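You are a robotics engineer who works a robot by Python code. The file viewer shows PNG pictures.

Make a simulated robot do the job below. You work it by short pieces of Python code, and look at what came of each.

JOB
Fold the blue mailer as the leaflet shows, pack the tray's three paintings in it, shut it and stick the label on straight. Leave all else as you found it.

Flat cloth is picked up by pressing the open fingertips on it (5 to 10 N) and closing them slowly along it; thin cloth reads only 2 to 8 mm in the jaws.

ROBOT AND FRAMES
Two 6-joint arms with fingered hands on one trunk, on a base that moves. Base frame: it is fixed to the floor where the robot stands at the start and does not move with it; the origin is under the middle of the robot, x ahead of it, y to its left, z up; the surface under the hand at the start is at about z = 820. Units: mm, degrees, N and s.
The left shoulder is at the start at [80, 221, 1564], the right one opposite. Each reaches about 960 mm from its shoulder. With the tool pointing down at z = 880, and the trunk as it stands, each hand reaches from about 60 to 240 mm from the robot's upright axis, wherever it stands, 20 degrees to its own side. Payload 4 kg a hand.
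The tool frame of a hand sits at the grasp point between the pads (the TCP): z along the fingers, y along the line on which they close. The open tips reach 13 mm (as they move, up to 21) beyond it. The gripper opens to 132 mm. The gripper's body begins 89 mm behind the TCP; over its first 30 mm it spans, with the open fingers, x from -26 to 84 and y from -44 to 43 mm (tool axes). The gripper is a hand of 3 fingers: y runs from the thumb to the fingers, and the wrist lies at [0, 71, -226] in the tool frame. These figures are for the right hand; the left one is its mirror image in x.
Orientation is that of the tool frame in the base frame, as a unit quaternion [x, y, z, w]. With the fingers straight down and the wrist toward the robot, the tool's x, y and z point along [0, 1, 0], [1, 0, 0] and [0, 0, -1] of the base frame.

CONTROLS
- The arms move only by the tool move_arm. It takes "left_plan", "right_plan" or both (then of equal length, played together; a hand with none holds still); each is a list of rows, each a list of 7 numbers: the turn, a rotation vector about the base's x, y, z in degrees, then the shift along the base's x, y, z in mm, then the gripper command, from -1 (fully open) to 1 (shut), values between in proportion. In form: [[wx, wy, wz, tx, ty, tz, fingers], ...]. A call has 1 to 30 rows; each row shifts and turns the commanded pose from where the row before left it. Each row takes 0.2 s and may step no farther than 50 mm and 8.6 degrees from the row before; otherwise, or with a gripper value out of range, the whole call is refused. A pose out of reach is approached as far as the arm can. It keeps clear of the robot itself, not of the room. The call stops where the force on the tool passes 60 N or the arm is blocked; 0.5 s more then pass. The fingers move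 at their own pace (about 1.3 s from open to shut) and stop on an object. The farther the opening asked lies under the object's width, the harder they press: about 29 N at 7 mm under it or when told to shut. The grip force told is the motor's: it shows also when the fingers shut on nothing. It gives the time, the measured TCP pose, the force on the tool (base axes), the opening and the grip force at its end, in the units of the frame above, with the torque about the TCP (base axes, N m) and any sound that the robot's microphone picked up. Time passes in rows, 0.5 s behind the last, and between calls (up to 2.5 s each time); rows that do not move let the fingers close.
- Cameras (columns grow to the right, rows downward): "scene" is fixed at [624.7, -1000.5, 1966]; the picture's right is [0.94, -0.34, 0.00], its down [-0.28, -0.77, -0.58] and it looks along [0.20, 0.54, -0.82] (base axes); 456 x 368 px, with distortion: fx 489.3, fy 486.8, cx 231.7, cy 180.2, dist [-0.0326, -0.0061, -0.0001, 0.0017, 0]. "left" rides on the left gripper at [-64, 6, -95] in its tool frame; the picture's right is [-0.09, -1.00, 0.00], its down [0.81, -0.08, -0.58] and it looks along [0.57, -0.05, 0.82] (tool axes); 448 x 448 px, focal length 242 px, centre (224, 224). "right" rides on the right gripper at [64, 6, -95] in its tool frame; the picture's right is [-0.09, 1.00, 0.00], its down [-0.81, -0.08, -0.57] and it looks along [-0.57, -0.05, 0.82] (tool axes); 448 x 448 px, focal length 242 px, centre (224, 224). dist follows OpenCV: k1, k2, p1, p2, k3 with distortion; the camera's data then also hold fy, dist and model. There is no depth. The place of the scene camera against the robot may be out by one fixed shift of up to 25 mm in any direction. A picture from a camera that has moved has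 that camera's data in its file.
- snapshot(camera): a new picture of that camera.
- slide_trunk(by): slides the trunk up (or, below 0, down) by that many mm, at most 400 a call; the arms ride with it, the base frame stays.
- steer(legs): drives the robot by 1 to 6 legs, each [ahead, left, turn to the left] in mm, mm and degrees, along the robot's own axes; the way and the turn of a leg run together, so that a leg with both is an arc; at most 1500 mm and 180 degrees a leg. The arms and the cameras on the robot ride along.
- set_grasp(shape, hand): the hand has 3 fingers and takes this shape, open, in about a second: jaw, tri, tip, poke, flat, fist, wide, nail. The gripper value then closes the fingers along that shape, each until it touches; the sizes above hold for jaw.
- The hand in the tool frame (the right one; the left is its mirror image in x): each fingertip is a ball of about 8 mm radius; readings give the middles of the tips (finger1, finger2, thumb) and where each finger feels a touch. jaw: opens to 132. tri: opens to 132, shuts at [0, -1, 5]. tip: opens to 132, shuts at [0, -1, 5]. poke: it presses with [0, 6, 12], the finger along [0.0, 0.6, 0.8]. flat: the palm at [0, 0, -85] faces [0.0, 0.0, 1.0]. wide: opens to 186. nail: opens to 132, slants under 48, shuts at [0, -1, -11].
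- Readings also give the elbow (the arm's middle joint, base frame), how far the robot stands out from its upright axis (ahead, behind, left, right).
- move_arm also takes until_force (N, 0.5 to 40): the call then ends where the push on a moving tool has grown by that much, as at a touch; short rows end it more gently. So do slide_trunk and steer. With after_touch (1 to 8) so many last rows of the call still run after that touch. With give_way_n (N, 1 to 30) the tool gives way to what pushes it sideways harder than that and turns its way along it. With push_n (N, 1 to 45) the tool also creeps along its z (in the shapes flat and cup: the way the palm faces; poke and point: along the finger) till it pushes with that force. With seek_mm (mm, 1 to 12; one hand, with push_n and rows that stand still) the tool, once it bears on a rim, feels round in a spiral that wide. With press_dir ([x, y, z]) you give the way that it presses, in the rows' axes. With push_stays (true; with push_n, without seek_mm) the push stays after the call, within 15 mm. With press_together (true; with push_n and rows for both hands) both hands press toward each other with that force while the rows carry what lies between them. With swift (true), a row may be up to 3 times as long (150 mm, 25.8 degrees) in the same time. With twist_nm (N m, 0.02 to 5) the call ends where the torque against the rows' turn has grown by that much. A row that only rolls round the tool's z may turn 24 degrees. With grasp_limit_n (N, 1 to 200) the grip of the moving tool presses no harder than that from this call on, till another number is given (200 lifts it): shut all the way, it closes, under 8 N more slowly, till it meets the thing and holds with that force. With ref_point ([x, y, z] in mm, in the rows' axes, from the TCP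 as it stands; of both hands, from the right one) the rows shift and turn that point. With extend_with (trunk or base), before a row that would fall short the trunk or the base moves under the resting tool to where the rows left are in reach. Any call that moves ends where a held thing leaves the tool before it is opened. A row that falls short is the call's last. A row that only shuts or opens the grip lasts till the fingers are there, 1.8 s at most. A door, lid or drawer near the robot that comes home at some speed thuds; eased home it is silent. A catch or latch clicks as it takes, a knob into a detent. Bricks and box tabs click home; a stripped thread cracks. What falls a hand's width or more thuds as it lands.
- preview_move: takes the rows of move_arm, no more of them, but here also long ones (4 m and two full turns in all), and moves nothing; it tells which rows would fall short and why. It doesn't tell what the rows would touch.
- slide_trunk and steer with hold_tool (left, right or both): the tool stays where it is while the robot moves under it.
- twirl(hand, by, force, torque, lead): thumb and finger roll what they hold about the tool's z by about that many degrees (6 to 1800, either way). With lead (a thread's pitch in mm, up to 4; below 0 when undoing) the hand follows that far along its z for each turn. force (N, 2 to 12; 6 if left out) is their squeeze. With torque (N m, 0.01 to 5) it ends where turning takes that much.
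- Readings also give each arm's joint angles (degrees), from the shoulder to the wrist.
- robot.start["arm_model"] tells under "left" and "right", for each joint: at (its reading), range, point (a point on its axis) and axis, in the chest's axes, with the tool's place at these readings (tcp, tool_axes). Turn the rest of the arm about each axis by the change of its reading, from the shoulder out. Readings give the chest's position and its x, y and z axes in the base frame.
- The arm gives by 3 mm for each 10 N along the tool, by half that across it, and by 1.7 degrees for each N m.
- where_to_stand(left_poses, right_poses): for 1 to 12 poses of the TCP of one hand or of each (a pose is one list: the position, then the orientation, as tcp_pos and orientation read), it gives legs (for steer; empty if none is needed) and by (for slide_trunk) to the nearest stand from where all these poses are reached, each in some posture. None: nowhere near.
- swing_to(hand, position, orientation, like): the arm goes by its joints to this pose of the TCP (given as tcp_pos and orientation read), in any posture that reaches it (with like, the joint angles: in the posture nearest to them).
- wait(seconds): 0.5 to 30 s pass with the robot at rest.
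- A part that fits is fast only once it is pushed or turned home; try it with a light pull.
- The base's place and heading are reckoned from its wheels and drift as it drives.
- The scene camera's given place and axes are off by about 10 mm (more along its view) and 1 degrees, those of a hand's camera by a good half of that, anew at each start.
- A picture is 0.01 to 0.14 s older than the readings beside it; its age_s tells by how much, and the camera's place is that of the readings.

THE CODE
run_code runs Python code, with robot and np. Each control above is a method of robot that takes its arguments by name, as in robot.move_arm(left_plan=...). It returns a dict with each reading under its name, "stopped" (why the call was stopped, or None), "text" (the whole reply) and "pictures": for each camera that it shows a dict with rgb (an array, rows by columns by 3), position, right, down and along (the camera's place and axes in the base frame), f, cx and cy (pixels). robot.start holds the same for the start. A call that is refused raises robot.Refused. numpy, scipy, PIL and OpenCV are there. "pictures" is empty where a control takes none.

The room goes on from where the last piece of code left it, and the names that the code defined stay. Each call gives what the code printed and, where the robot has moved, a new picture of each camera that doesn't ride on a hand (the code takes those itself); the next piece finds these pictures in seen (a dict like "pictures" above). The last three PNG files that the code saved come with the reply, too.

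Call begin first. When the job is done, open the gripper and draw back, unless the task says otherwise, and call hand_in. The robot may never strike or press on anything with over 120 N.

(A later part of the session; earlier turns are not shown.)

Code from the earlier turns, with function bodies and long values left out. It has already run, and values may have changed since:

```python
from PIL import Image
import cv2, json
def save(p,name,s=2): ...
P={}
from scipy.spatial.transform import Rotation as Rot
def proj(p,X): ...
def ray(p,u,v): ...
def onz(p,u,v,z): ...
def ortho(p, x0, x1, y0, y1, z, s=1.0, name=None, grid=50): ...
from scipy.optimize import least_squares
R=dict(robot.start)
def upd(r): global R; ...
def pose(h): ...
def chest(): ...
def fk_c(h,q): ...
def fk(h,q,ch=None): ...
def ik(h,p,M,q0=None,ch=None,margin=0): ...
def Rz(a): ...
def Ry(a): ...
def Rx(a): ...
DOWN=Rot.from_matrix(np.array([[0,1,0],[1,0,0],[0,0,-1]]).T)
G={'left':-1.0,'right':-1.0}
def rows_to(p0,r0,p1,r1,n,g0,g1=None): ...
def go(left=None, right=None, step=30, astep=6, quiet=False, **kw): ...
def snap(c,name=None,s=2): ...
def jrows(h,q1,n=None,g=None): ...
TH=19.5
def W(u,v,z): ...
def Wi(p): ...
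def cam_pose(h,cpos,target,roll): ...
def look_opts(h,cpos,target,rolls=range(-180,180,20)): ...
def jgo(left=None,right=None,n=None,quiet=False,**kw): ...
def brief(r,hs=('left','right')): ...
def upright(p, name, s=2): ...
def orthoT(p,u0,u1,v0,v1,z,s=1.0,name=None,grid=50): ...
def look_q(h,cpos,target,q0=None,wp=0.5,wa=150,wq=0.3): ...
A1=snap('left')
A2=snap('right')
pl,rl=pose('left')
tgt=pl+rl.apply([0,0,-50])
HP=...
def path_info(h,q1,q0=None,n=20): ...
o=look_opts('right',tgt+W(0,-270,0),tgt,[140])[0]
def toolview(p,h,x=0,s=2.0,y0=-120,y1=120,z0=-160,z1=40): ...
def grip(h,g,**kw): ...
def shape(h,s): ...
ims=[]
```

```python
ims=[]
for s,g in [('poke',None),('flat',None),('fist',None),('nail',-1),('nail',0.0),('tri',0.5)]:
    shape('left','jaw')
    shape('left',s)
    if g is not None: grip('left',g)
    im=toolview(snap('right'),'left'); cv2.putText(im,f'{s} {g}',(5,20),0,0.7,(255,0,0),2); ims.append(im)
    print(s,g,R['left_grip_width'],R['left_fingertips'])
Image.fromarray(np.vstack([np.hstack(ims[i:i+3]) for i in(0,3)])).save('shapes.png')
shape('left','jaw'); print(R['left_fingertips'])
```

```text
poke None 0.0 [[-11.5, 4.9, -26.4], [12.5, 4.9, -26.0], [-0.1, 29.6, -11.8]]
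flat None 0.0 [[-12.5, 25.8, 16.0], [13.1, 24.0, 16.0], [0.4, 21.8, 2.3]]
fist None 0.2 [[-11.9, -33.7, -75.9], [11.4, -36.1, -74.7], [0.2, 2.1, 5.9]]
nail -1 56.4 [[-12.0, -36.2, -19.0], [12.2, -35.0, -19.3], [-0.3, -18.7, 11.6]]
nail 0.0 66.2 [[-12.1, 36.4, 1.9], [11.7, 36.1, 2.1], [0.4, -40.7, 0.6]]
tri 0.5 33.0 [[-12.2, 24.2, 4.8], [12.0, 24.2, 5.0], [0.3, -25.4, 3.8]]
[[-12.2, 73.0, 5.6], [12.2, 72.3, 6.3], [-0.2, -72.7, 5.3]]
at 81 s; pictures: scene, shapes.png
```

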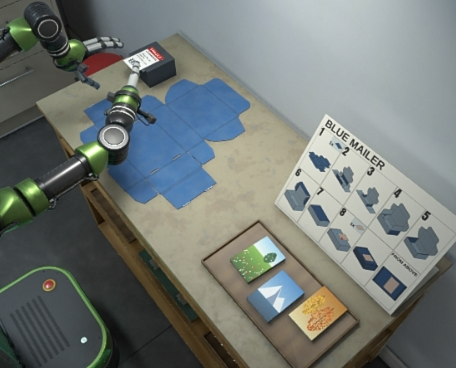

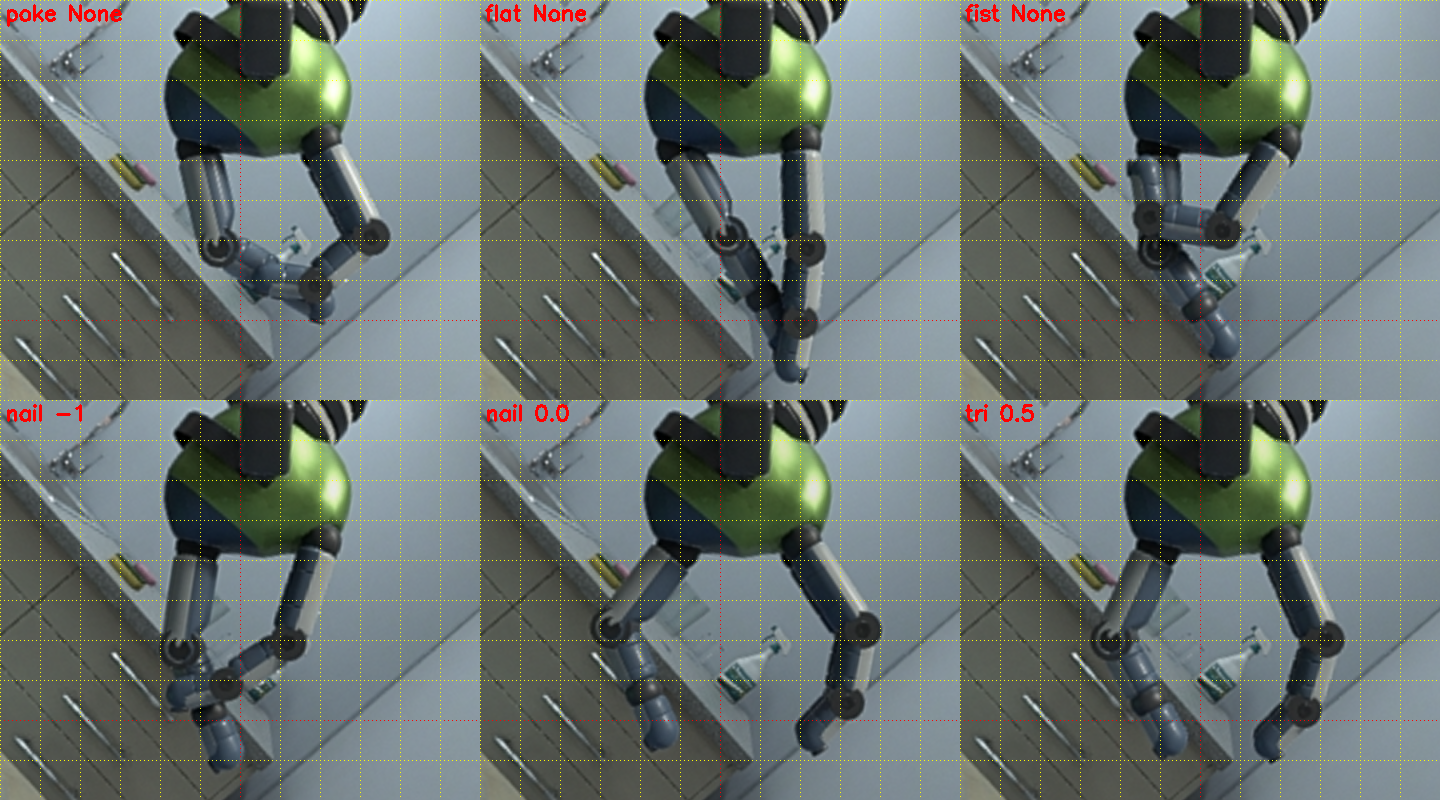

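```python
jgo(left=[25,5,0,95,0,-100,0],quiet=True)
VIEWS={'left':[A1],'right':[A2]}
def plan_views(h):
    sg=1 if h=='left' else -1
    V=lambda dv:-223+sg*dv
    specs=[((560,V(80),1060),(660,V(-20),820),[-10,5,0,86,60,-70,100]),
           ((640,V(0),1050),(660,V(0),820),[-10,10,0,80,20,-80,150]),
           ((700,V(-20),1040),(660,V(0),820),[-10,25,0,60,0,-90,60]),
           ((600,V(-80),1020),(660,V(20),820),[-15,25,0,60,20,-100,0]),
           ((560,V(0),1020),(680,V(0),820),[-10,20,0,70,0,-100,-70]),
           ((620,V(80),1080),(660,V(0),820),[-5,20,0,70,0,-90,-140])]
    out=[]
    for c,t,q0 in specs:
        out.append(look_q(h,W(*c),W(*t),q0=q0,wq=0.5))
    return out
qs=plan_views('right')
q0=None
for q in qs: path_info('right',q,q0); q0=q
```

```text
look [-19.  -6.   0.  91.  60. -36.  78.] tcp [ 586. -259.  971.] cam [ 577. -303. 1073.] dir [ 0.06  0.4  -0.91] tips z [993, 941]
look [-31.  15.   0.  73.   8. -43. 133.] tcp [ 633. -215.  949.] cam [ 649. -226. 1059.] dir [-0.16  0.11 -0.98] tips z [943, 947]
look [-20.  31.   0.  49.  38. -78.  66.] tcp [ 659. -220.  941.] cam [ 691. -198. 1045.] dir [-0.3  -0.21 -0.93] tips z [929, 943]
look [-28.  32.   0.  48.   9. -99.  22.] tcp [ 622. -213.  935.] cam [ 593. -155. 1025.] dir [ 0.26 -0.54 -0.8 ] tips z [905, 955]
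look [-25.  27.   0.  56. -14. -97. -41.] tcp [ 626. -240.  939.] cam [ 554. -238. 1025.] dir [ 0.65 -0.03 -0.76] tips z [907, 962]
look [ -27.   25.    0.   67.  -29.  -70. -130.] tcp [ 644. -260.  989.] cam [ 625. -315. 1084.] dir [ 0.18  0.5  -0.84] tips z [979, 989]
right path min [ 466. -358.  919.] max [ 688. -179. 1162.]
right path min [ 466. -342.  909.] max [ 673. -141. 1082.]
right path min [ 529. -320.  903.] max [ 726. -141. 1065.]
right path min [ 546. -305.  897.] max [ 733. -133. 1047.]
right path min [ 535. -311.  895.] max [ 718. -133. 1049.]
right path min [ 534. -336.  900.] max [ 723. -139. 1092.]
at 84 s; pictures: scene
```

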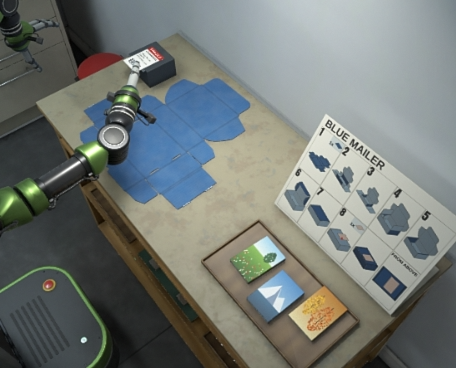

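```python
def refresh(t=0.5): return upd(robot.wait(seconds=t))
for q in qs:
    r=jgo(right=q); refresh(); p=snap('right'); p['tool']=pose('right'); VIEWS['right'].append(p)
jgo(right=[25,5,0,95,0,-100,0],quiet=True)
qs2=plan_views('left')
for q in qs2:
    path_info('left',q)
    r=jgo(left=q); refresh(); p=snap('left'); p['tool']=pose('left'); VIEWS['left'].append(p)
jgo(left=[15,5,0,95,0,-100,0],quiet=True)
for h in VIEWS:
    ims=[orthoT(p,480,900,-460,10,822,0.9,None,50) for p in VIEWS[h][1:]]
    Image.fromarray(np.vstack([np.hstack(ims[:3]),np.hstack(ims[3:6])])).save(h+'.png')
```

```text
R uvz=[588.0, -258.3, 967.0] F=[0.7, 0.7, 0.3] w=132.1 g=0.1 q=[-19, -6, 0, 90, 60, -36, 78]
t=86.5 stopped=None 
R uvz=[635.7, -215.2, 946.3] F=[-0.3, -0.9, -0.2] w=132.1 g=0.1 q=[-31, 14, 0, 73, 8, -43, 132]
t=88.8 stopped=None 
R uvz=[663.3, -217.8, 937.7] F=[-0.9, -0.3, 1.0] w=132.1 g=0.2 q=[-20, 31, 0, 49, 37, -78, 66]
t=91.7 stopped=None 
R uvz=[625.1, -212.6, 931.2] F=[0.1, 0.1, 0.0] w=132.1 g=0.0 q=[-28, 32, 0, 48, 9, -99, 22]
t=94.7 stopped=None 
R uvz=[628.5, -239.9, 935.9] F=[0.8, 0.6, -0.7] w=132.1 g=0.1 q=[-24, 27, 0, 56, -14, -96, -40]
t=97.5 stopped=None 
R uvz=[649.2, -259.0, 986.3] F=[0.3, -0.6, 0.2] w=132.1 g=0.2 q=[-27, 25, 0, 67, -29, -69, -131]
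t=101.3 stopped=None 
look [-11.  -8.   0.  93.  61. -36.  81.] tcp [ 589. -191.  968.] cam [ 577. -142. 1070.] dir [ 0.08 -0.44 -0.9 ] tips z [993, 935]
look [-25.  11.   0.  77.   7. -44. 135.] tcp [ 637. -233.  945.] cam [ 650. -221. 1058.] dir [-0.15 -0.13 -0.98] tips z [938, 942]
look [-13.  28.   0.  54.  37. -83.  65.] tcp [ 661. -227.  935.] cam [ 695. -250. 1042.] dir [-0.32  0.22 -0.92] tips z [924, 937]
look [ -21.   29.    0.   53.    6. -104.   17.] tcp [ 625. -234.  930.] cam [ 597. -295. 1023.] dir [ 0.25  0.56 -0.79] tips z [903, 948]
look [-18.  24.   0.  61. -16. -98. -46.] tcp [ 628. -208.  934.] cam [ 557. -212. 1024.] dir [ 0.64  0.05 -0.76] tips z [904, 955]
look [ -20.   23.    0.   70.  -28.  -73. -130.] tcp [ 647. -185.  984.] cam [ 625. -133. 1083.] dir [ 0.21 -0.49 -0.85] tips z [971, 987]
left path min [ 472. -265.  915.] max [ 690.  231. 1105.]
L uvz=[591.8, -189.1, 963.3] F=[-0.1, 0.3, 0.2] w=131.8 g=0.1 q=[-11, -8, 0, 93, 61, -36, 81]
t=112.3 stopped=None 
left path min [ 471. -303.  904.] max [ 684. -107. 1074.]
L uvz=[640.6, -235.5, 943.7] F=[0.4, -0.1, -0.5] w=131.8 g=0.0 q=[-25, 11, 0, 77, 7, -44, 135]
t=114.4 stopped=None 
left path min [ 539. -305.  896.] max [ 726. -129. 1060.]
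L uvz=[665.0, -228.3, 934.6] F=[-0.5, -0.1, -0.2] w=131.8 g=0.1 q=[-13, 28, 0, 54, 37, -83, 65]
t=117.6 stopped=None 
left path min [ 550. -316.  893.] max [ 737. -141. 1042.]
L uvz=[629.3, -235.4, 929.0] F=[-0.2, 0.2, 0.2] w=131.8 g=0.1 q=[-22, 28, 0, 54, 6, -104, 17]
t=120.5 stopped=None 
left path min [ 540. -316.  892.] max [ 722. -139. 1044.]
L uvz=[632.3, -206.6, 931.7] F=[0.2, -0.5, 0.1] w=131.8 g=0.1 q=[-18, 24, 0, 61, -16, -98, -46]
t=123.3 stopped=None 
left path min [ 540. -306.  897.] max [ 721. -113. 1088.]
L uvz=[651.7, -187.3, 981.2] F=[-0.4, -0.4, 0.7] w=131.8 g=0.1 q=[-20, 23, 0, 70, -28, -73, -130]
t=126.9 stopped=None
at 133 s; pictures: scene, left.png, right.png
```

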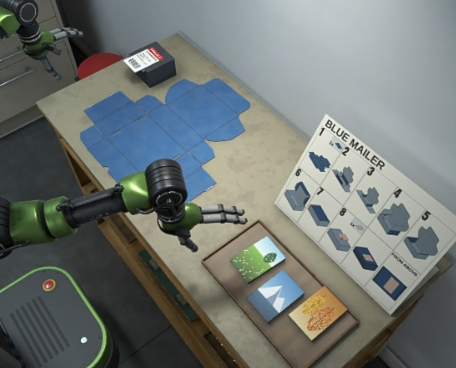

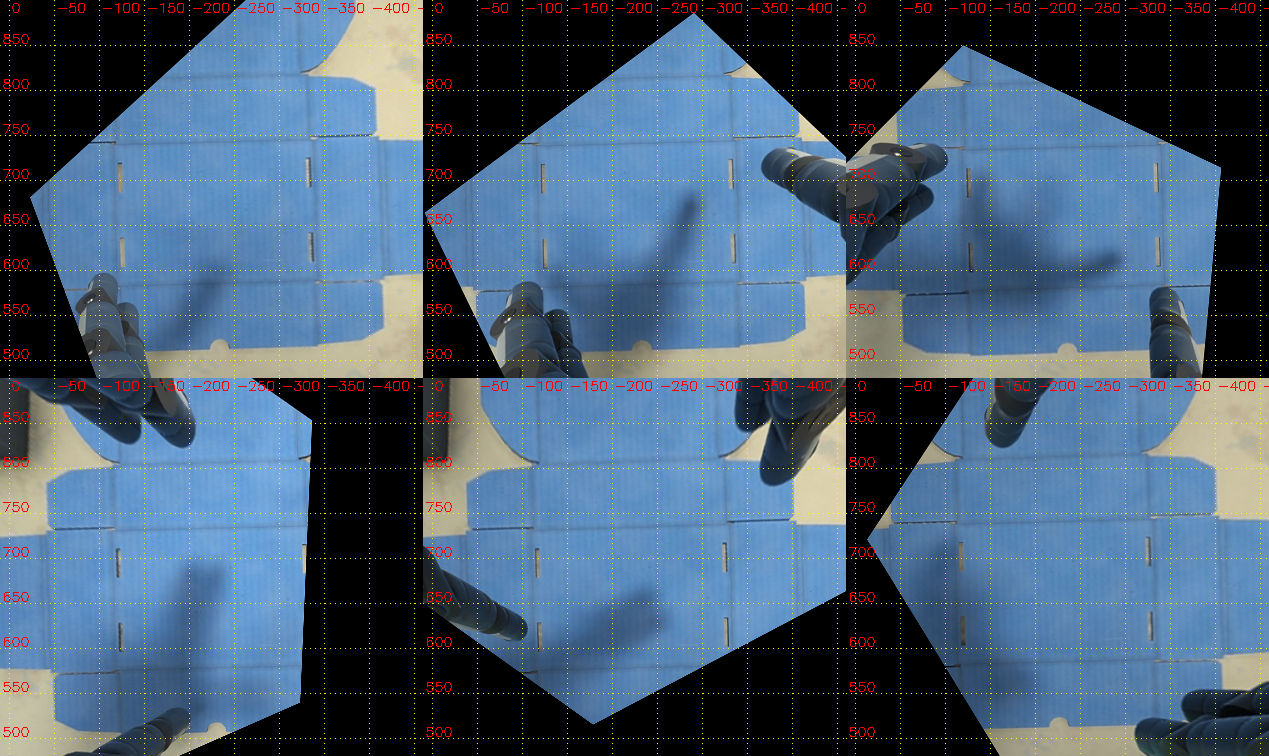

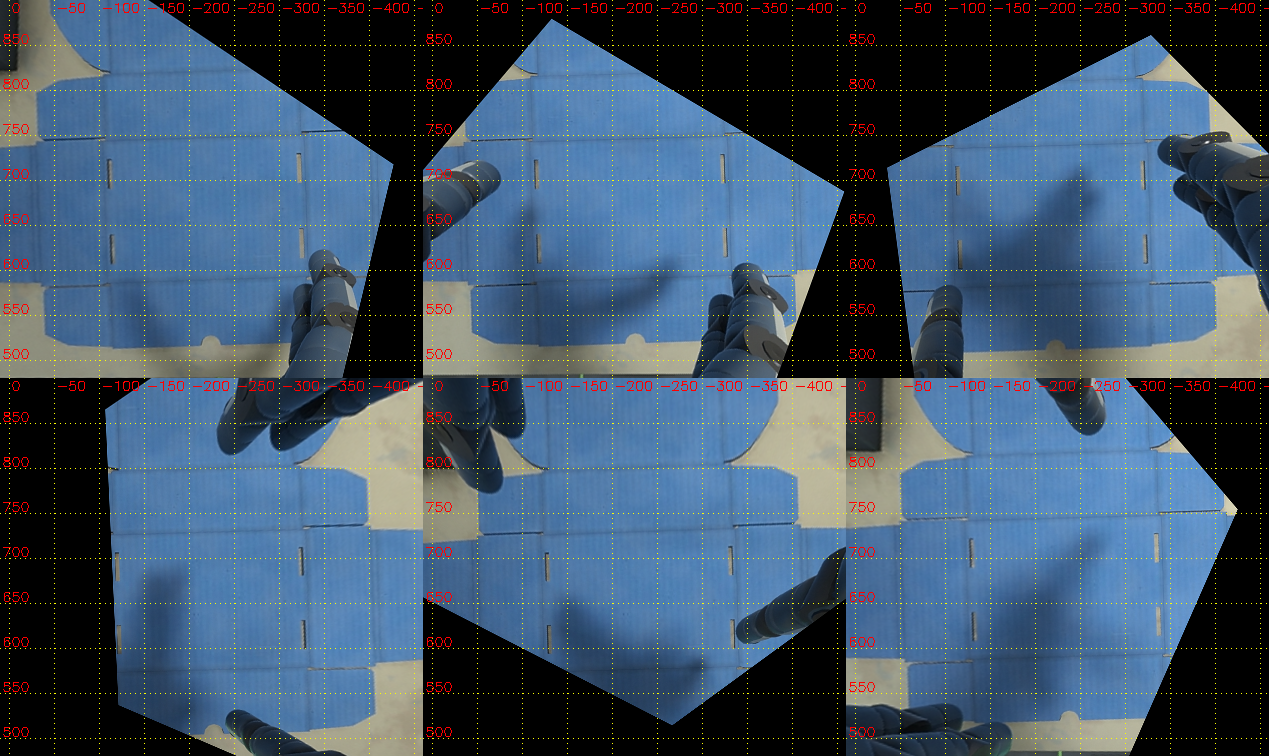

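```python
from scipy.ndimage import gaussian_filter, map_coordinates
def fmask(h):
    # static finger mask from low variance across views / darkness
    st=np.array([p['rgb'] for p in VIEWS[h]],float)
    m=np.zeros((448,448),np.uint8)
    if h=='left':
        cv2.fillPoly(m,[np.array([[0,160],[60,148],[95,160],[105,230],[100,300],[128,448],[0,448]]),np.array([[360,200],[410,198],[448,235],[448,448],[368,448],[372,300]])],1)
    else:
        cv2.fillPoly(m,[np.array([[448,150],[380,140],[345,155],[335,215],[345,290],[312,448],[448,448]]),np.array([[85,198],[30,195],[0,235],[0,448],[76,448],[72,300]])],1)
    m[:3]=1;m[-3:]=1;m[:,:3]=1;m[:,-3:]=1
    return m
FM={h:fmask(h) for h in VIEWS}
def corr(p,x):
    q=dict(p); M=np.array([p['right'],p['down'],p['along']]).T; M=Rot.from_matrix(M).as_matrix()
    q['position']=p['position']+M@x[:3]; M2=M@Rot.from_rotvec(np.radians(x[3:6])).as_matrix()
    q['right'],q['down'],q['along']=M2.T
    if len(x)>6: q['f']=p['f']*(1+x[6]/100)
    return q
def sig(p):
    a=p['rgb'].astype(float); c=(a[...,2]-a[...,0])/(a[...,2]+a[...,0]+10)
    lo,hi=np.percentile(c,3),np.percentile(c,70)
    return np.clip((c-0.0)/0.22,0,1)
U,V=np.meshgrid(np.arange(490,900,1.5),np.arange(-500,-30,1.5),indexing='ij')
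def calib(x0,sm,free_z=True,zfix=None):
    S={h:[gaussian_filter(sig(p),sm) for p in VIEWS[h]] for h in VIEWS}
    def samp(x,pts):
        X=np.c_[pts,np.full(len(pts),x[12] if zfix is None else zfix)]@Rz(TH).as_matrix().T; out=[];ms=[]
        for k,h in enumerate(['left','right']):
            for p,s in zip(VIEWS[h],S[h]):
                uv=proj(corr(p,x[6*k:6*k+6]),X)-0.5
                out.append(map_coordinates(s,[uv[:,1],uv[:,0]],order=1,mode='nearest'))
                ms.append(map_coordinates(MD[h],[uv[:,1],uv[:,0]],order=0,cval=1)==0)
        return np.array(out),np.array(ms)
    MD={h:cv2.dilate(FM[h],np.ones((int(2*sm)+1,)*2,np.uint8)) for h in FM}
    pts=np.c_[U.ravel(),V.ravel()]
    o,m=samp(x0,pts); n=m.sum(0); mean=(o*m).sum(0)/np.maximum(n,1)
    sel=(n>=2)&(mean>0.03)&(mean<0.97); pts=pts[sel]; m=m[:,sel]; n=n[sel]
    if len(pts)>8000:
        i=np.random.choice(len(pts),8000,False); pts=pts[i]; m=m[:,i]; n=n[i]
    def f(x):
        o,_=samp(x,pts); mean=(o*m).sum(0)/n
        return np.r_[(o-mean)[m],0.01*x[:12]]
    s=least_squares(f,x0,diff_step=None,x_scale=[1,1,1,.2,.2,.2]*2+[1],max_nfev=25,jac='2-point')
    print(sm,len(pts),np.sqrt(np.mean(s.fun**2)).round(4),s.x.round(2)); return s.x
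x=np.r_[np.zeros(12),822.]
for sm in[6,4,2,1.2,1.0]: x=calib(x,sm)
XC={'left':x[:6],'right':x[6:12]}
for h in VIEWS:
    ims=[orthoT(corr(p,XC[h]),480,900,-460,10,x[12],0.9,None,50) for p in VIEWS[h][1:]]
    Image.fromarray(np.vstack([np.hstack(ims[:3]),np.hstack(ims[3:6])])).save(h+'.png')
```

```text
6 8000 0.0476 [-6.3500e+00 -7.7000e-01 -2.9000e-01 -2.2000e-01  3.3000e-01  1.7000e-01
  7.0700e+00  6.2800e+00 -7.8000e-01  4.4000e-01  2.3000e-01  4.5000e-01
  8.2113e+02]
4 8000 0.0636 [-5.7000e+00 -2.1700e+00  4.6300e+00 -2.4000e-01  2.8000e-01  1.2000e-01
  5.0200e+00  4.2000e+00  3.9900e+00  3.5000e-01  5.2000e-01  3.3000e-01
  8.2124e+02]
2 8000 0.102 [-5.8000e+00 -2.2700e+00  5.2300e+00 -2.4000e-01  3.1000e-01  1.1000e-01
  4.7900e+00  3.4000e+00  4.4200e+00  2.6000e-01  5.5000e-01  3.2000e-01
  8.2094e+02]
1.2 6111 0.1438 [-6.0000e+00 -2.1700e+00  5.0300e+00 -2.4000e-01  3.6000e-01  3.0000e-02
  4.6600e+00  3.3300e+00  4.0700e+00  2.6000e-01  5.9000e-01  2.5000e-01
  8.2087e+02]
1.0 5538 0.16 [-6.0300e+00 -2.1600e+00  5.0100e+00 -2.4000e-01  3.5000e-01  6.0000e-02
  4.6800e+00  3.2600e+00  4.0200e+00  2.5000e-01  5.8000e-01  2.8000e-01
  8.2086e+02]
at 133 s; pictures: left.png, right.png
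```

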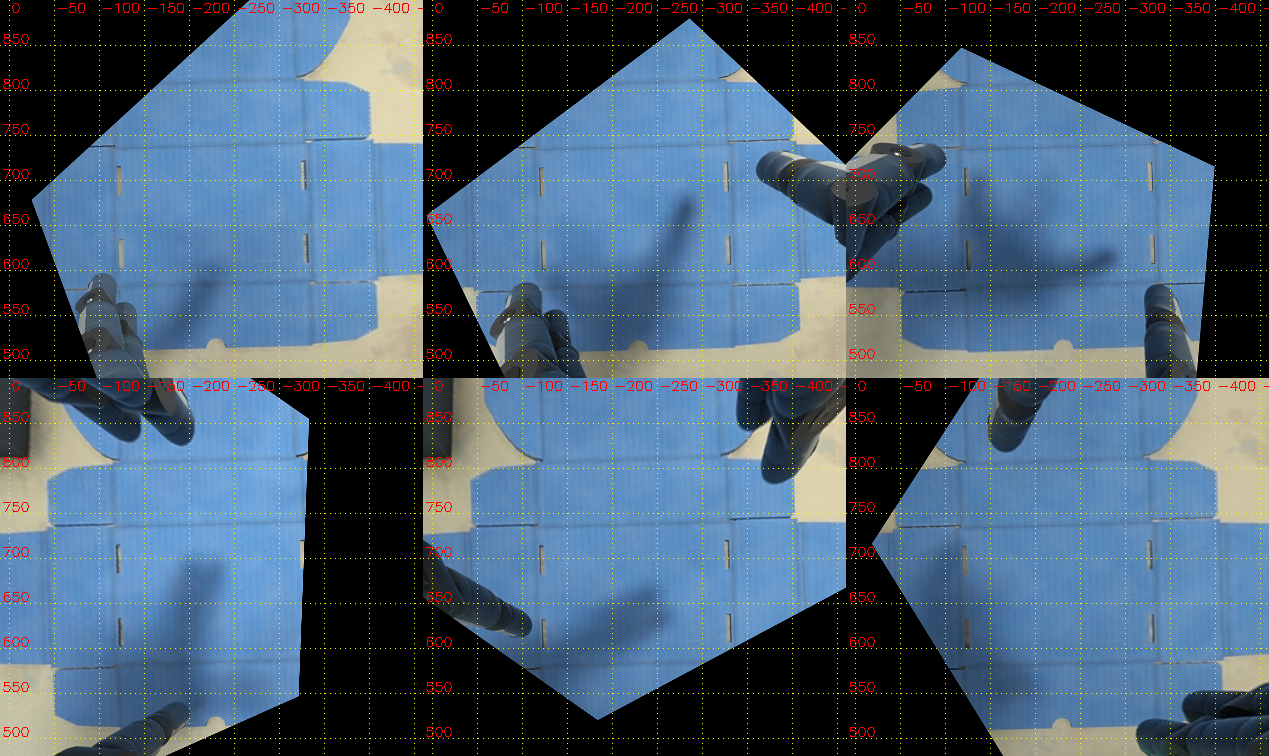

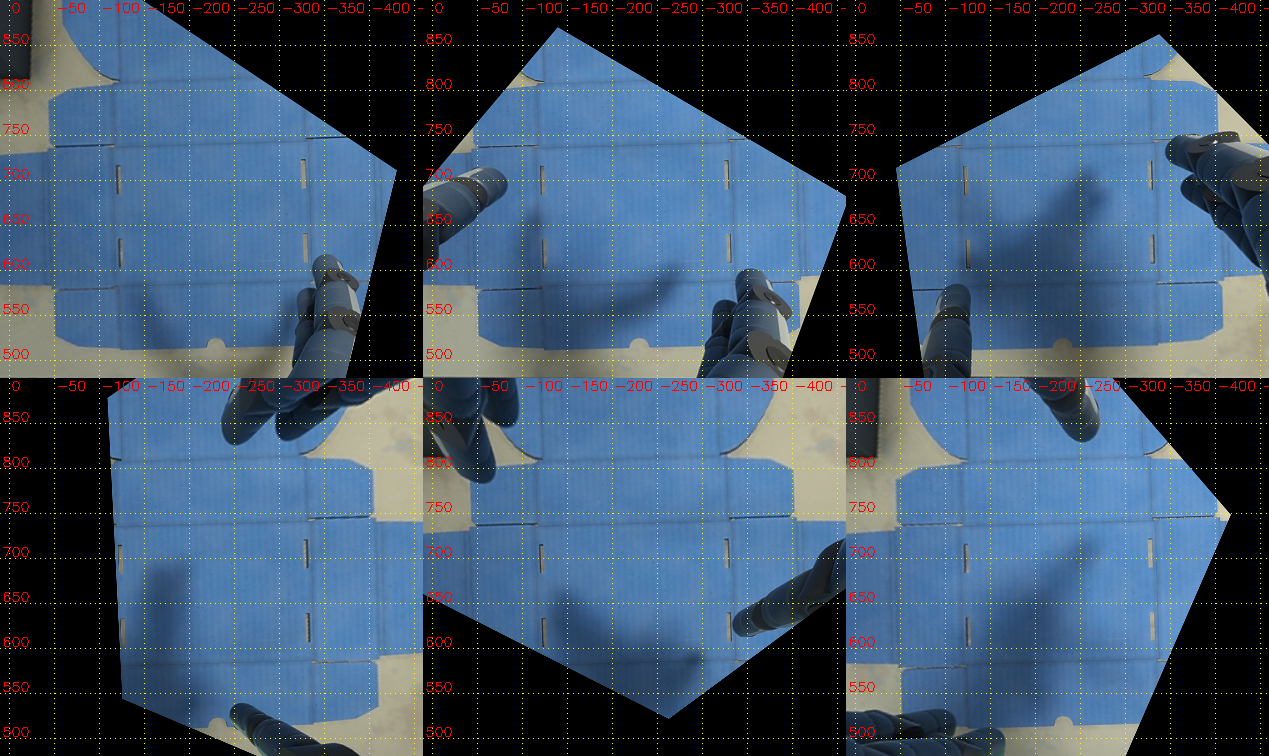

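```python
def snap(c,name=None,s=2):
    r=robot.snapshot(camera=c); p=r['pictures'][c]
    if c in XC: p=corr(p,XC[c])
    P[c]=p
    if name: save(p,name,s)
    return p
st=[]
for h in VIEWS:
    for p in VIEWS[h]:
        q=corr(p,XC[h]); im=orthoT(q,460,1060,-520,80,821.5,2,None,0).astype(float)
        q2=dict(q); q2['rgb']=np.repeat((1-FM[h])[...,None]*255,3,2)
        mk=orthoT(q2,460,1060,-520,80,821.5,2,None,0)[...,0]>250
        im[~mk]=np.nan; st.append(im)
import warnings; warnings.simplefilter('ignore')
mos=np.nan_to_num(np.nanmedian(np.array(st),0)).astype(np.uint8).copy()
for x_ in range(500,1060,50):
    r=int((1060-x_)*2); mos[r,::6]=(255,255,0); cv2.putText(mos,str(x_),(2,r-2),0,0.45,(255,0,0),1)
for y in range(-500,80,50):
    c=int((80-y)*2); mos[::6,c]=(255,255,0); cv2.putText(mos,str(y),(c+2,12),0,0.45,(255,0,0),1)
Image.fromarray(mos).save('mos.png')
```

```text
at 133 s; pictures: mos.png
```

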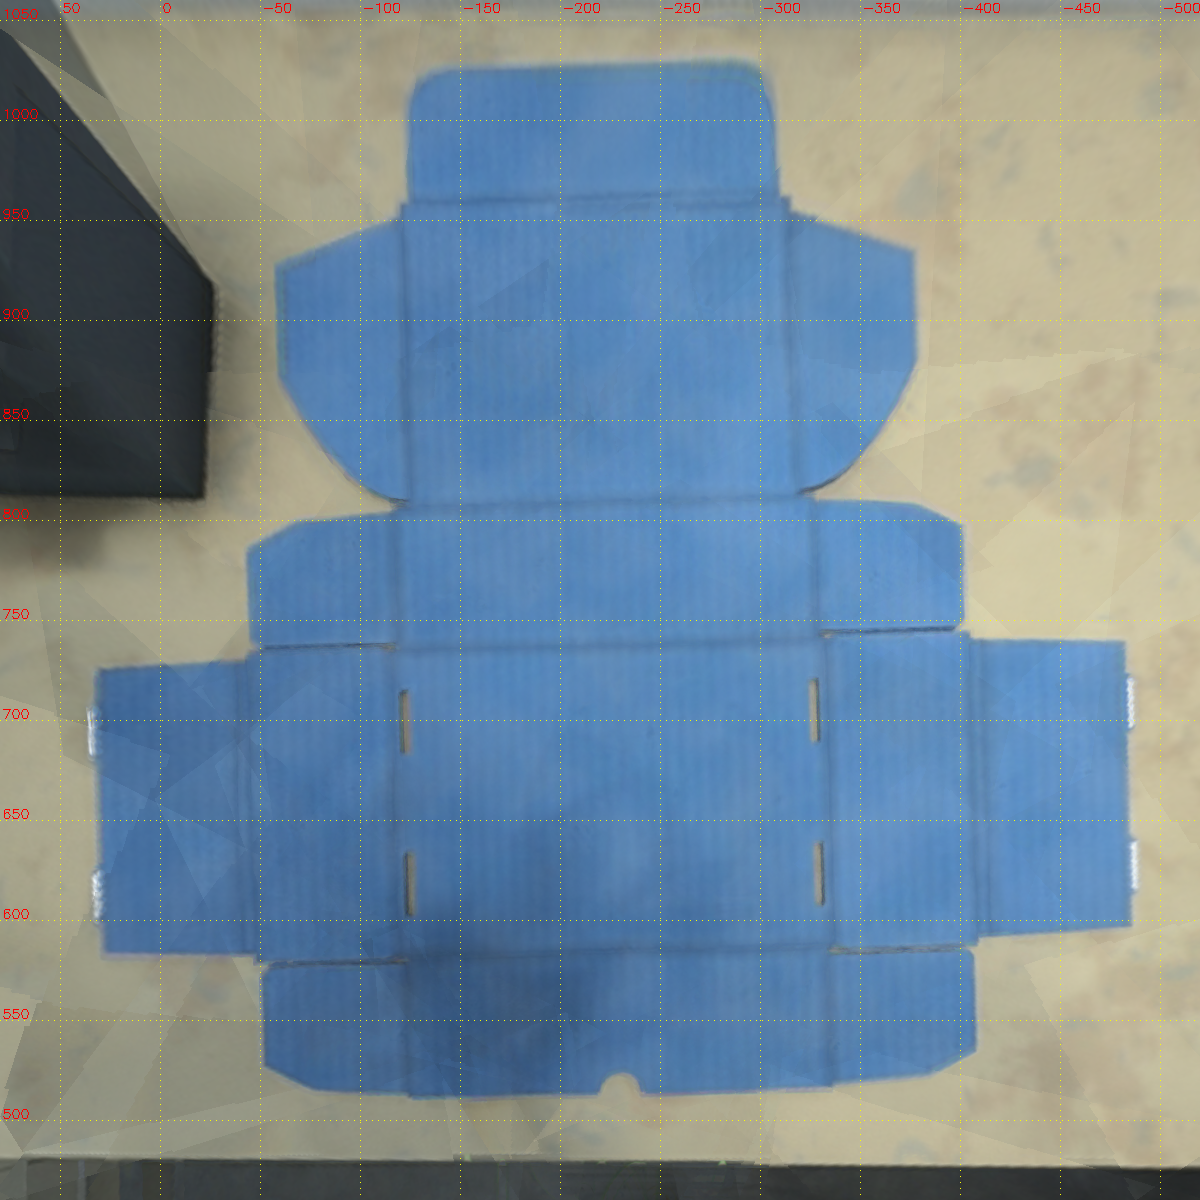

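```python
ZT=820.0
BOX=dict(u=660.9,v=-226.3,a=1.6)
def RB(): return Rz(TH+BOX['a'])
def B(x,y=None,z=None):
    X=np.asarray(x,float) if y is None else np.array([x,y,z],float)
    return RB().apply(X)+W(BOX['u'],BOX['v'],ZT)
def Bi(p): return RB().inv().apply(np.asarray(p,float)-W(BOX['u'],BOX['v'],ZT))
def rect(x0,x1,y0,y1): return [(x0,y0),(x1,y0),(x1,y1),(x0,y1)]
PAN={'base':(None,None,None,rect(-77,77,-108.5,108.5)),
 'front':('base',(-77,0),(0,1,0),rect(-77,-147,-106,106)),
 'back':('base',(77,0),(0,-1,0),rect(77,148,-106,106)),
 'lid':('back',(148,0),(0,-1,0),rect(148,300,-97,97)),
 'tuck':('lid',(300,0),(0,-1,0),[(300,-92.5),(350,-92.5),(362,-86),(367,-73),(367,73),(362,86),(350,92.5),(300,92.5)])}
for s,n in((1,'L'),(-1,'R')):
    m=lambda pts:[(a,s*b) for a,b in pts]
    PAN['fe'+n]=('front',(0,s*106),(s,0,0),m([(-79,106),(-80,177.5),(-131,177.5),(-143,153),(-146,106)]))
    PAN['be'+n]=('back',(0,s*106),(s,0,0),m([(79,106),(80,177.5),(131,177.5),(143,153),(146,106)]))
    PAN['side'+n]=('base',(0,s*108.5),(s,0,0),m(rect(-77,77,108.5,180)))
    PAN['br'+n]=('side'+n,(0,s*180),(s,0,0),m(rect(-74,74,180,186)))
    PAN['in'+n]=('br'+n,(0,s*186),(s,0,0),m([(-74,186),(-71,257),(-54,257),(-53,260.5),(-29,260.5),(-28,257),(28,257),(29,260.5),(53,260.5),(54,257),(71,257),(74,186)]))
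    PAN['wing'+n]=('lid',(0,s*97),(s,0,0),m([(151,97),(158,116),(180,140),(215,160),(270,160),(293,97)]))
ANG={k:0.0 for k in PAN}
ZH=2.0
def ptf(k,A):
    par,hp,ax,_=PAN[k]
    if par is None: return np.eye(3),np.zeros(3)
    M,t=ptf(par,A); Ri=Rot.from_rotvec(np.array(ax,float)*np.radians(A[k])).as_matrix(); p=np.array([*hp,ZH])
    return M@Ri, M@(p-Ri@p)+t
def ppt(k,x,y,A=None,n=0):
    M,t=ptf(k,A or ANG); return M@np.array([x,y,ZH+n])+t
def ppoly(k,A=None):
    M,t=ptf(k,A or ANG); return np.array([[x,y,ZH] for x,y in PAN[k][3]])@M.T+t
def overlay(p,name=None,s=2,A=None,crop=None,up=True,extra=None,draw=True):
    im=cv2.resize(np.asarray(p['rgb'],np.uint8),None,fx=s,fy=s,interpolation=cv2.INTER_CUBIC)
    if draw:
      for k in PAN:
        X=B(ppoly(k,A)); 
        for i in range(len(X)):
            uv=proj(p,np.linspace(X[i],X[(i+1)%len(X)],max(2,int(np.linalg.norm(X[i]-X[(i+1)%len(X)])/3))))*s-0.5
            for a in uv:
                if -50<a[0]<5000 and -50<a[1]<5000: cv2.circle(im,(int(round(a[0])),int(round(a[1]))),0 if s<3 else 1,(255,60,0),-1)
    if extra is not None:
        for a in proj(p,np.atleast_2d(extra))*s: cv2.circle(im,(int(a[0]),int(a[1])),4,(0,255,0),1)
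    I=Image.fromarray(im)
    if crop: I=I.crop([int(c*s) for c in crop])
    if up and 'dist' not in p:
        upv=np.array([0,0,1.]) if abs(p['along'][2])<0.9 else W(1,0,0)
        I=I.rotate(90*round(np.degrees(np.arctan2(upv@p['right'],-(upv@p['down'])))/90),expand=True)
    if name: I.save(name)
    return I
overlay(corr(VIEWS['left'][5],XC['left']),'l.png',2.5)
ps=snap('scene'); overlay(ps,'s.png',5,crop=(40,30,290,240))
```

```text
at 133 s; pictures: l.png, s.png
```

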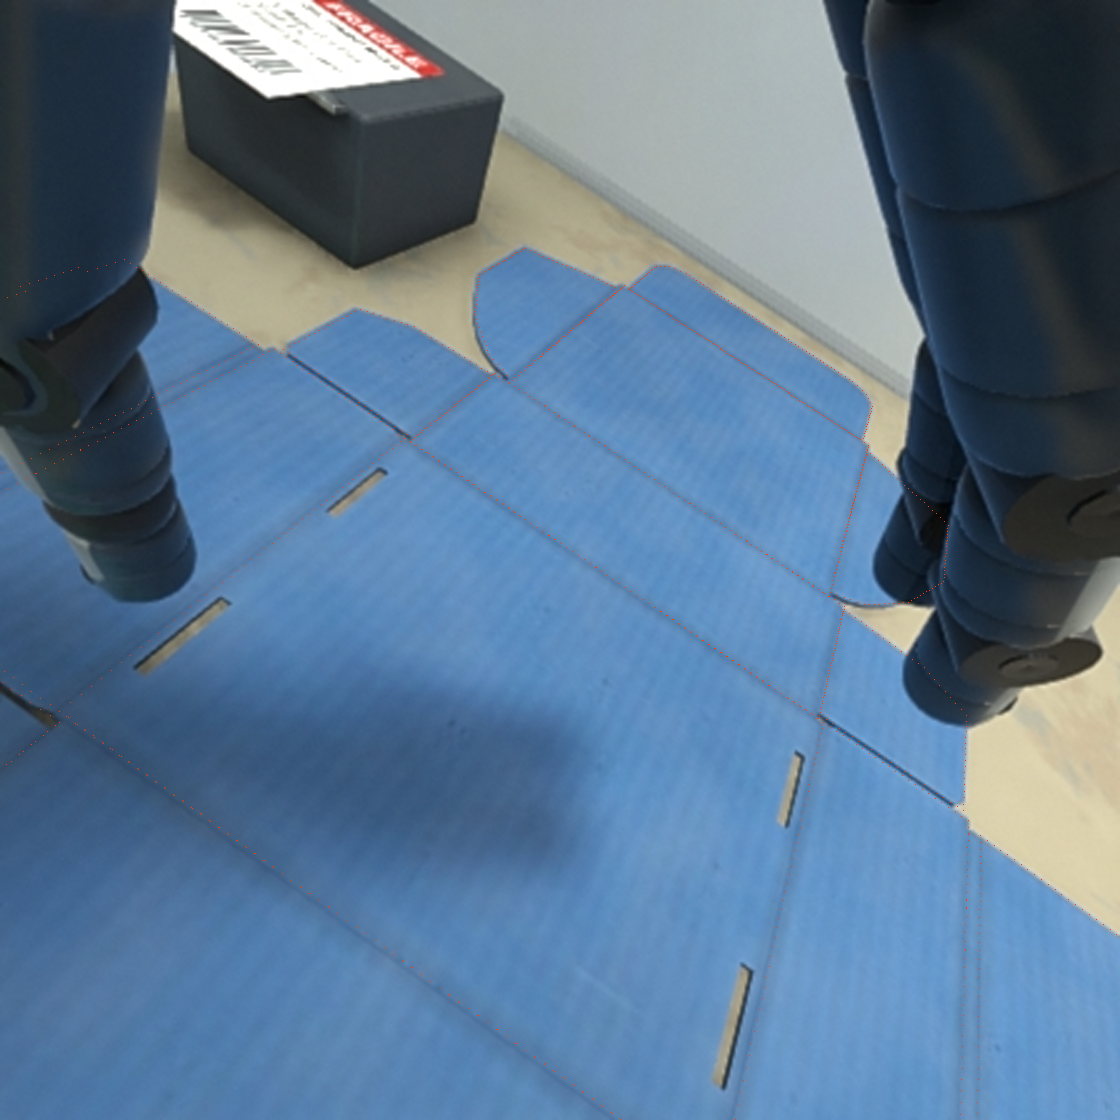

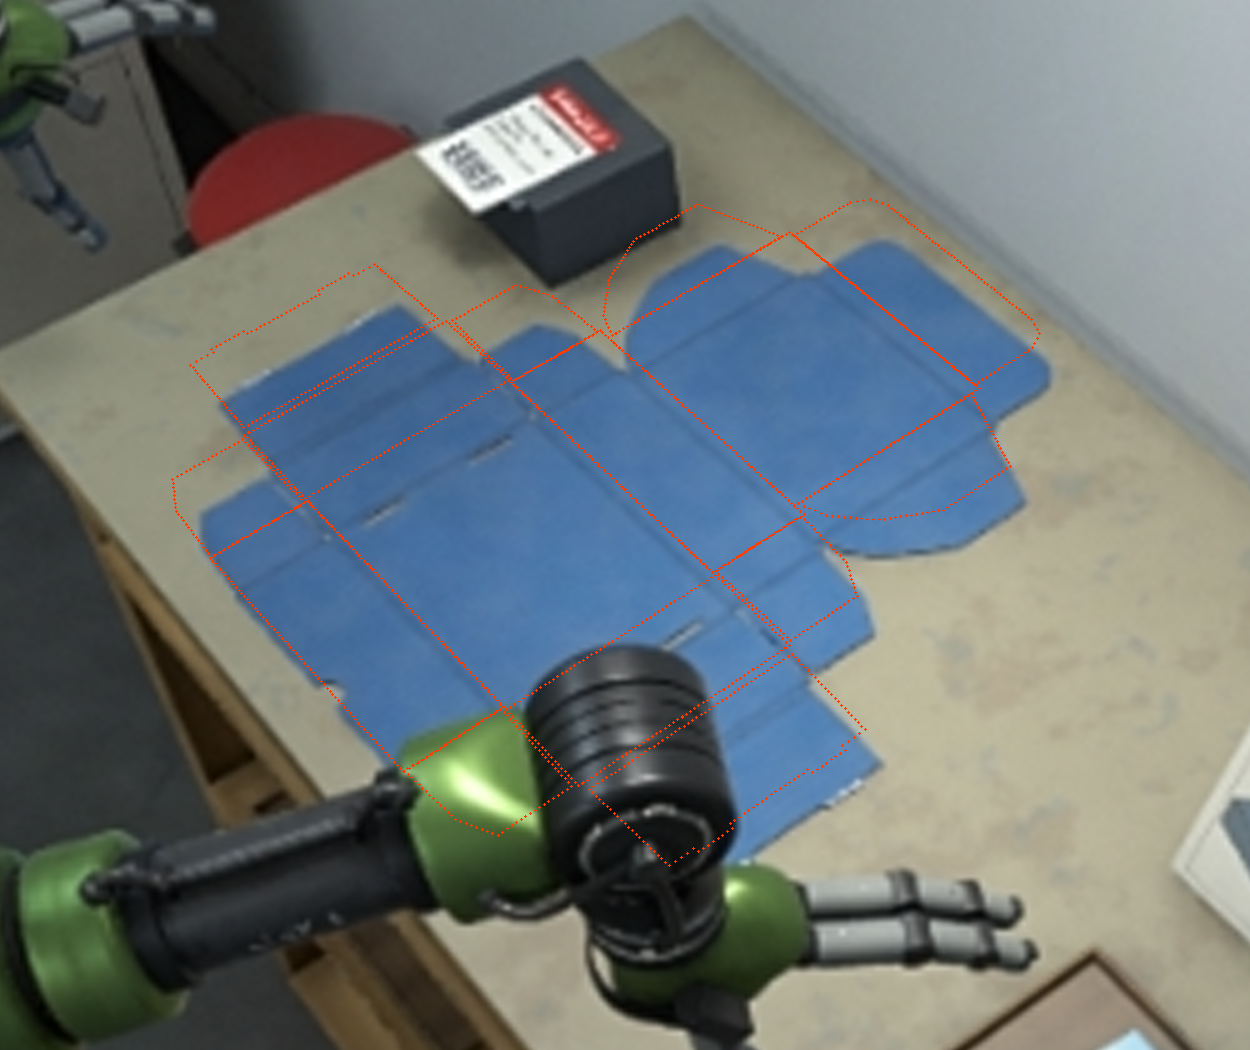

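```python
refresh()
def tips(h):
    p,r=pose(h); return p+r.apply(np.array(R[h+'_fingertips']))
co=[((71,257),(401,304)),((-71,257),(221,405)),((270,160),(722,245)),((270,-160),(1026,502)),((71,-257),(882,765)),((131,-177.5),(873,635)),((-131,177.5),(203,516)),((-147,0),(330,697)),((300,97),(812,273)),((300,-97),(995,424)),((41,103.5),(491,449)),((-41,103.5),(383,512)),((41,-103.5),(682,634))]
X3=[B(a[0],a[1],2) for a,b in co]; uv=[b for a,b in co]
X3+= [tips('left')[2],tips('right')[0],tips('right')[1]]; uv+=[(95,237),(1007,908),(1020,953)]
X3=np.array(X3); uv=np.array(uv)/5+[40,30]
SC0=robot.snapshot(camera='scene')['pictures']['scene']
s=least_squares(lambda x:np.r_[(proj(corr(SC0,x),X3)-uv).ravel(),x[:3]/40,x[3:]/2],np.zeros(6))
print(s.x.round(2),s.fun.round(1))
XC['scene']=s.x
def sview(name='s.png',s=5,crop=(40,30,290,240),**kw): overlay(snap('scene'),name,s,crop=crop,**kw)
sview()
```

```text
[-13.92   1.99 -18.63   0.86   0.09   0.  ] [-0.5  0.1 -0.6 -0.3 -0.9  0.1  0.3  0.3  0.9 -0.3  0.9 -0.7 -0.4  0.
  0.2 -0.2 -0.7 -0.   0.3  0.6  0.   0.1  0.3 -0.1  0.8  0.4  0.5 -0.1
 -0.6  0.2 -0.4 -0.  -0.3  0.  -0.5  0.4  0.   0. ]
at 133 s; pictures: scene, s.png
```

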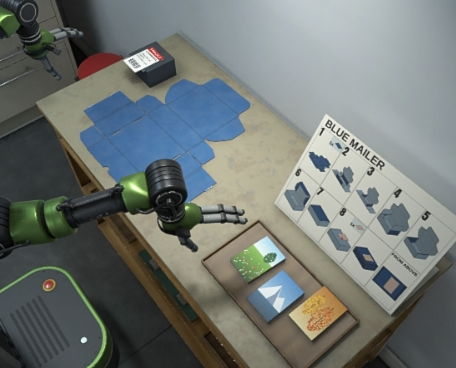

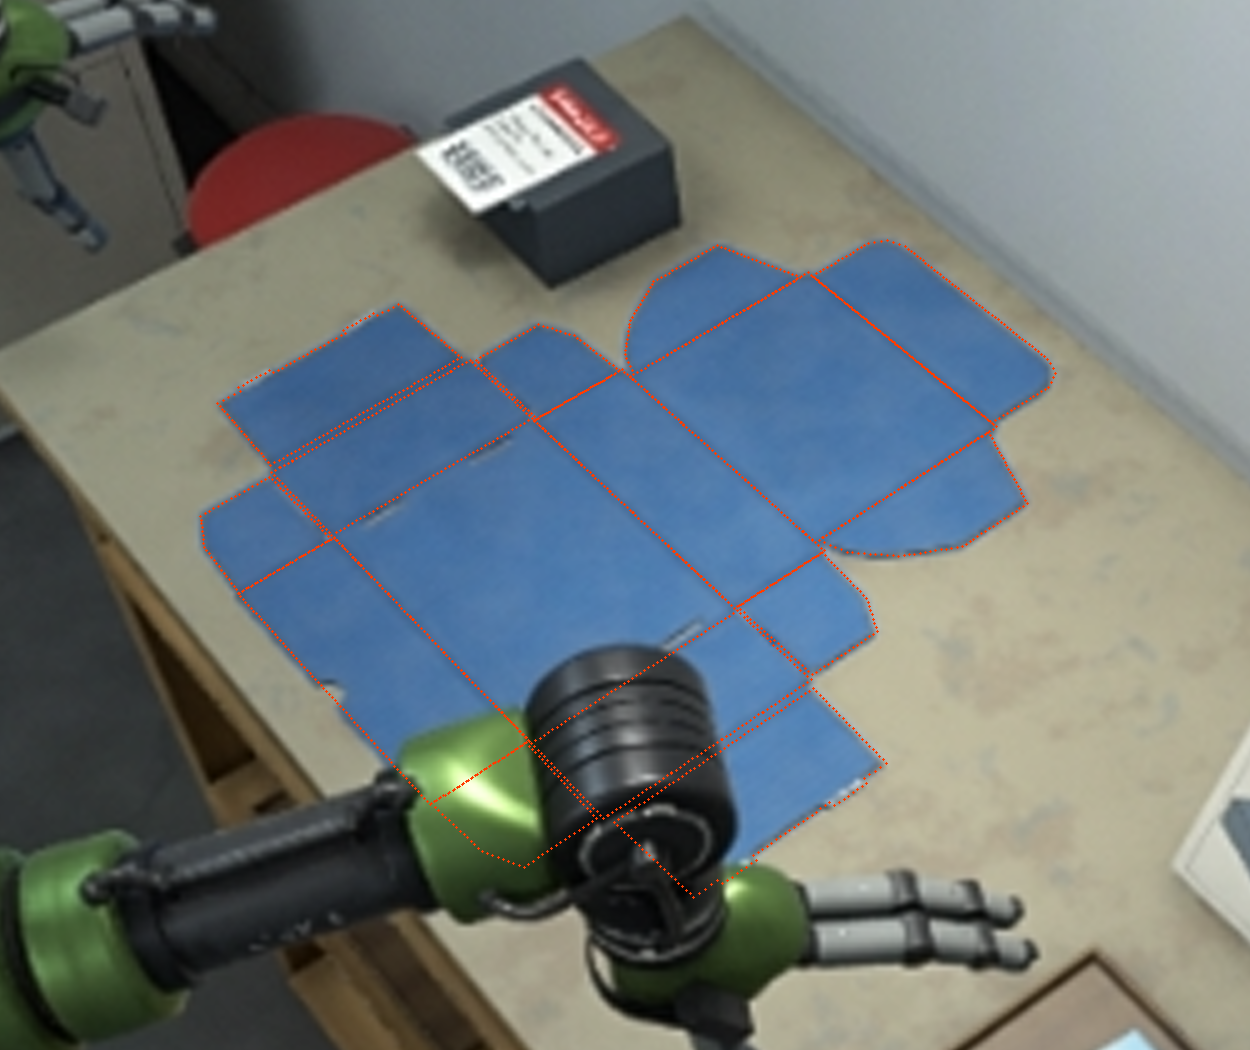

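```python
FT={'jaw':[(0,[(39,-40),(22,-7),(6,4)],[(-39,-40),(-14,-14),(-5,3)]),(45,[(58.5,-45.5),(49,-10),(30,5)],[(-58,-45.5),(-41,-15),(-32,4)]),(132,[(65,-51),(75,-17),(74,5)],[(-62,-48),(-70,-15),(-75,4)])],
    'nail':[(0,[(50,-43),(26,-14),(4,-13)],[(-52,-43),(-19,-24),(-3,-16)]),(39,[(67,-52),(51,-18),(27,-11)],[(-69,-53),(-42,-30),(-27,-13)]),(66,[(63,-49),(55,-12),(36,2)],[(-63,-49),(-47,-18),(-41,1)]),(132,[(65,-51),(75,-17),(74,5)],[(-62,-48),(-70,-15),(-75,4)])],
    'wide':[(0,[(39,-40),(22,-7),(6,4)],[(-39,-40),(-14,-14),(-5,3)]),(45,[(58.5,-45.5),(49,-10),(30,5)],[(-58,-45.5),(-41,-15),(-32,4)]),(132,[(65,-51),(75,-17),(74,5)],[(-62,-48),(-70,-15),(-75,4)]),(186,[(70,-56),(90,-25),(95,-6)],[(-65,-51),(-84,-25),(-97,-8)])]}
FT['tip']=FT['tri']=FT['jaw']
def hand_sph(h,w,sh='jaw'):
    T=FT[sh]; ws=[t[0] for t in T]
    f=np.array([[np.interp(w,ws,[t[1][j][k] for t in T]) for k in(0,1)] for j in range(3)])
    th=np.array([[np.interp(w,ws,[t[2][j][k] for t in T]) for k in(0,1)] for j in range(3)])
    S=[];L=[]
    def chain(x,pts,lab):
        for i in range(3):
            for t in np.linspace(0,1,6)[1:]:
                a=pts[i]+(pts[i+1]-pts[i])*t; S.append([x,a[0],a[1],[10,9,8.3][i]]); L.append(lab+str(i+1))
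    for x in(-12,12): chain(x,np.vstack([[32,-95],f]),'f')
    chain(0,np.vstack([[-29,-88],th]),'t')
    for y in(-16,0,16): S.append([0,y,-117,31]); L.append('palm')
    for x in((-1,) if h=='left' else (1,-1)):
        S.append([x*62,6,-110,23]); L.append('cam'); S.append([x*42,0,-120,14]); L.append('cam')
    for t in np.linspace(0,1,4): S.append([0,15+56*t,-152-74*t,34]); L.append('wrist')
    return np.array(S,float),L
def arm_sph(h,p,M,w,sh,q):
    S,L=hand_sph(h,w,sh); C=p+S[:,:3]@M.T; r=list(S[:,3]); C=list(C); L=list(L)
    if q is not None:
        _,_,J=fk(h,q); wc=p+M@np.array([0,71,-226.]); el=J[3]
        fa=(J[5]-J[4])/np.linalg.norm(J[5]-J[4]); d=M@np.array([0,-0.64,0.77]); ax=np.cross(fa,d); ax/=np.linalg.norm(ax)+1e-9
        for k in(-20,20): C.append(wc+k*ax); r.append(48); L.append('whouse')
        for t in np.linspace(0,1,9)[1:]: C.append(wc+(el-wc)*t); r.append(45); L.append('fore')
    return np.array(C),np.array(r),L
def poly_dist(C,poly):
    n=np.cross(poly[1]-poly[0],poly[-1]-poly[0]); 
    if np.linalg.norm(n)<1e-6: n=np.cross(poly[2]-poly[0],poly[-2]-poly[0])
    n/=np.linalg.norm(n); dn=(C-poly[0])@n; Q=C-dn[:,None]*n
    best=np.full(len(C),1e9); wind=np.zeros(len(C))
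    for i in range(len(poly)):
        a,b=poly[i],poly[(i+1)%len(poly)]; e=b-a; t=np.clip((C-a)@e/(e@e),0,1)
        best=np.minimum(best,np.linalg.norm(C-a-t[:,None]*e,axis=1))
        wind+=np.arctan2(np.cross(a-Q,b-Q)@n,np.sum((a-Q)*(b-Q),1))
    return np.where(np.abs(wind)>3,np.abs(dn),best)
DISP=(np.array([810,-27,820.]),np.array([925,95,915.]))
def clear(h,p,M,w,sh='jaw',q=None,A=None,thr=8,other=None):
    C,r,L=arm_sph(h,p,M,w,sh,q); Cb=Bi(C); out={}
    def add(k,d):
        i=np.argmin(d)
        if d[i]<thr: out[k]=(round(float(d[i]),1),L[i])
    for k in PAN: add(k,poly_dist(Cb,ppoly(k,A))-r-1)
    Ct=Wi(C); add('table',np.where(Ct[:,0]>479-r,Ct[:,2]-ZT-r,99)); add('wall',1045-Ct[:,0]-r)
    add('disp',np.linalg.norm(np.maximum(0,np.maximum(DISP[0]-Ct,Ct-DISP[1])),axis=1)-r)
    if other is not None:
        C2,r2,L2=other; D=np.linalg.norm(C[:,None]-C2[None],axis=2)-r[:,None]-r2[None]; i,j=np.unravel_index(np.argmin(D),D.shape)
        if D[i,j]<thr+25: out['other']=(round(float(D[i,j])),L[i],L2[j])
    return out
def cur_sph(h):
    p,r=pose(h); return arm_sph(h,p,r.as_matrix(),R[h+'_grip_width'],R[h+'_shape'] if R[h+'_shape'] in FT else 'jaw',R[h+'_joint angles'])
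def ori(yaw,pitch=0,roll=0):
    # yaw: heading of tool y in box frame; pitch>0: tool z leans toward that heading; roll>0: tool z leans to the left of that heading
    return RB()*Rz(yaw)*Rx(roll)*Ry(-pitch)*DOWN
SEEDS=[[0,20,0,70,0,-90,0],[0,20,0,70,0,-60,90],[0,20,0,70,0,-60,-90],[0,10,0,80,60,-60,90],[0,10,0,80,-60,-60,-90],[0,20,0,70,0,-40,160],[0,20,0,70,0,-40,-160],[0,20,0,70,100,-60,0],[0,20,0,70,-100,-60,0],[0,20,0,70,0,40,0],[0,20,0,70,140,60,0],[0,20,0,70,-140,60,0]]
def iks(h,p,r,margin=2,ch=None):
    out=[]
    for s in SEEDS:
        q,e=ik(h,p,r.as_matrix(),s,ch,margin)
        if e<1 and not any(np.abs(q-o).max()<3 for o in out): out.append(q)
    return out
for yaw in(-90,-45,0,45,90,135,180,-135):
    for pitch in(0,25):
        print(yaw,pitch,[q.round().astype(int).tolist() for q in iks('left',B(0,30,15),ori(yaw,pitch))])
```

```text
-90 0 []
-90 25 []
-45 0 []
-45 25 []
0 0 []
0 25 []
45 0 []
45 25 []
90 0 []
90 25 []
135 0 [[-13, 30, 0, 30, 39, -31, 121], [-13, 30, 0, 31, -141, 31, -58]]
135 25 []
180 0 [[-19, 29, 0, 33, -30, -27, -136], [-19, 29, 0, 33, 150, 27, 44]]
180 25 []
-135 0 []
-135 25 []
at 133 s; pictures: none, as the robot has not moved
```

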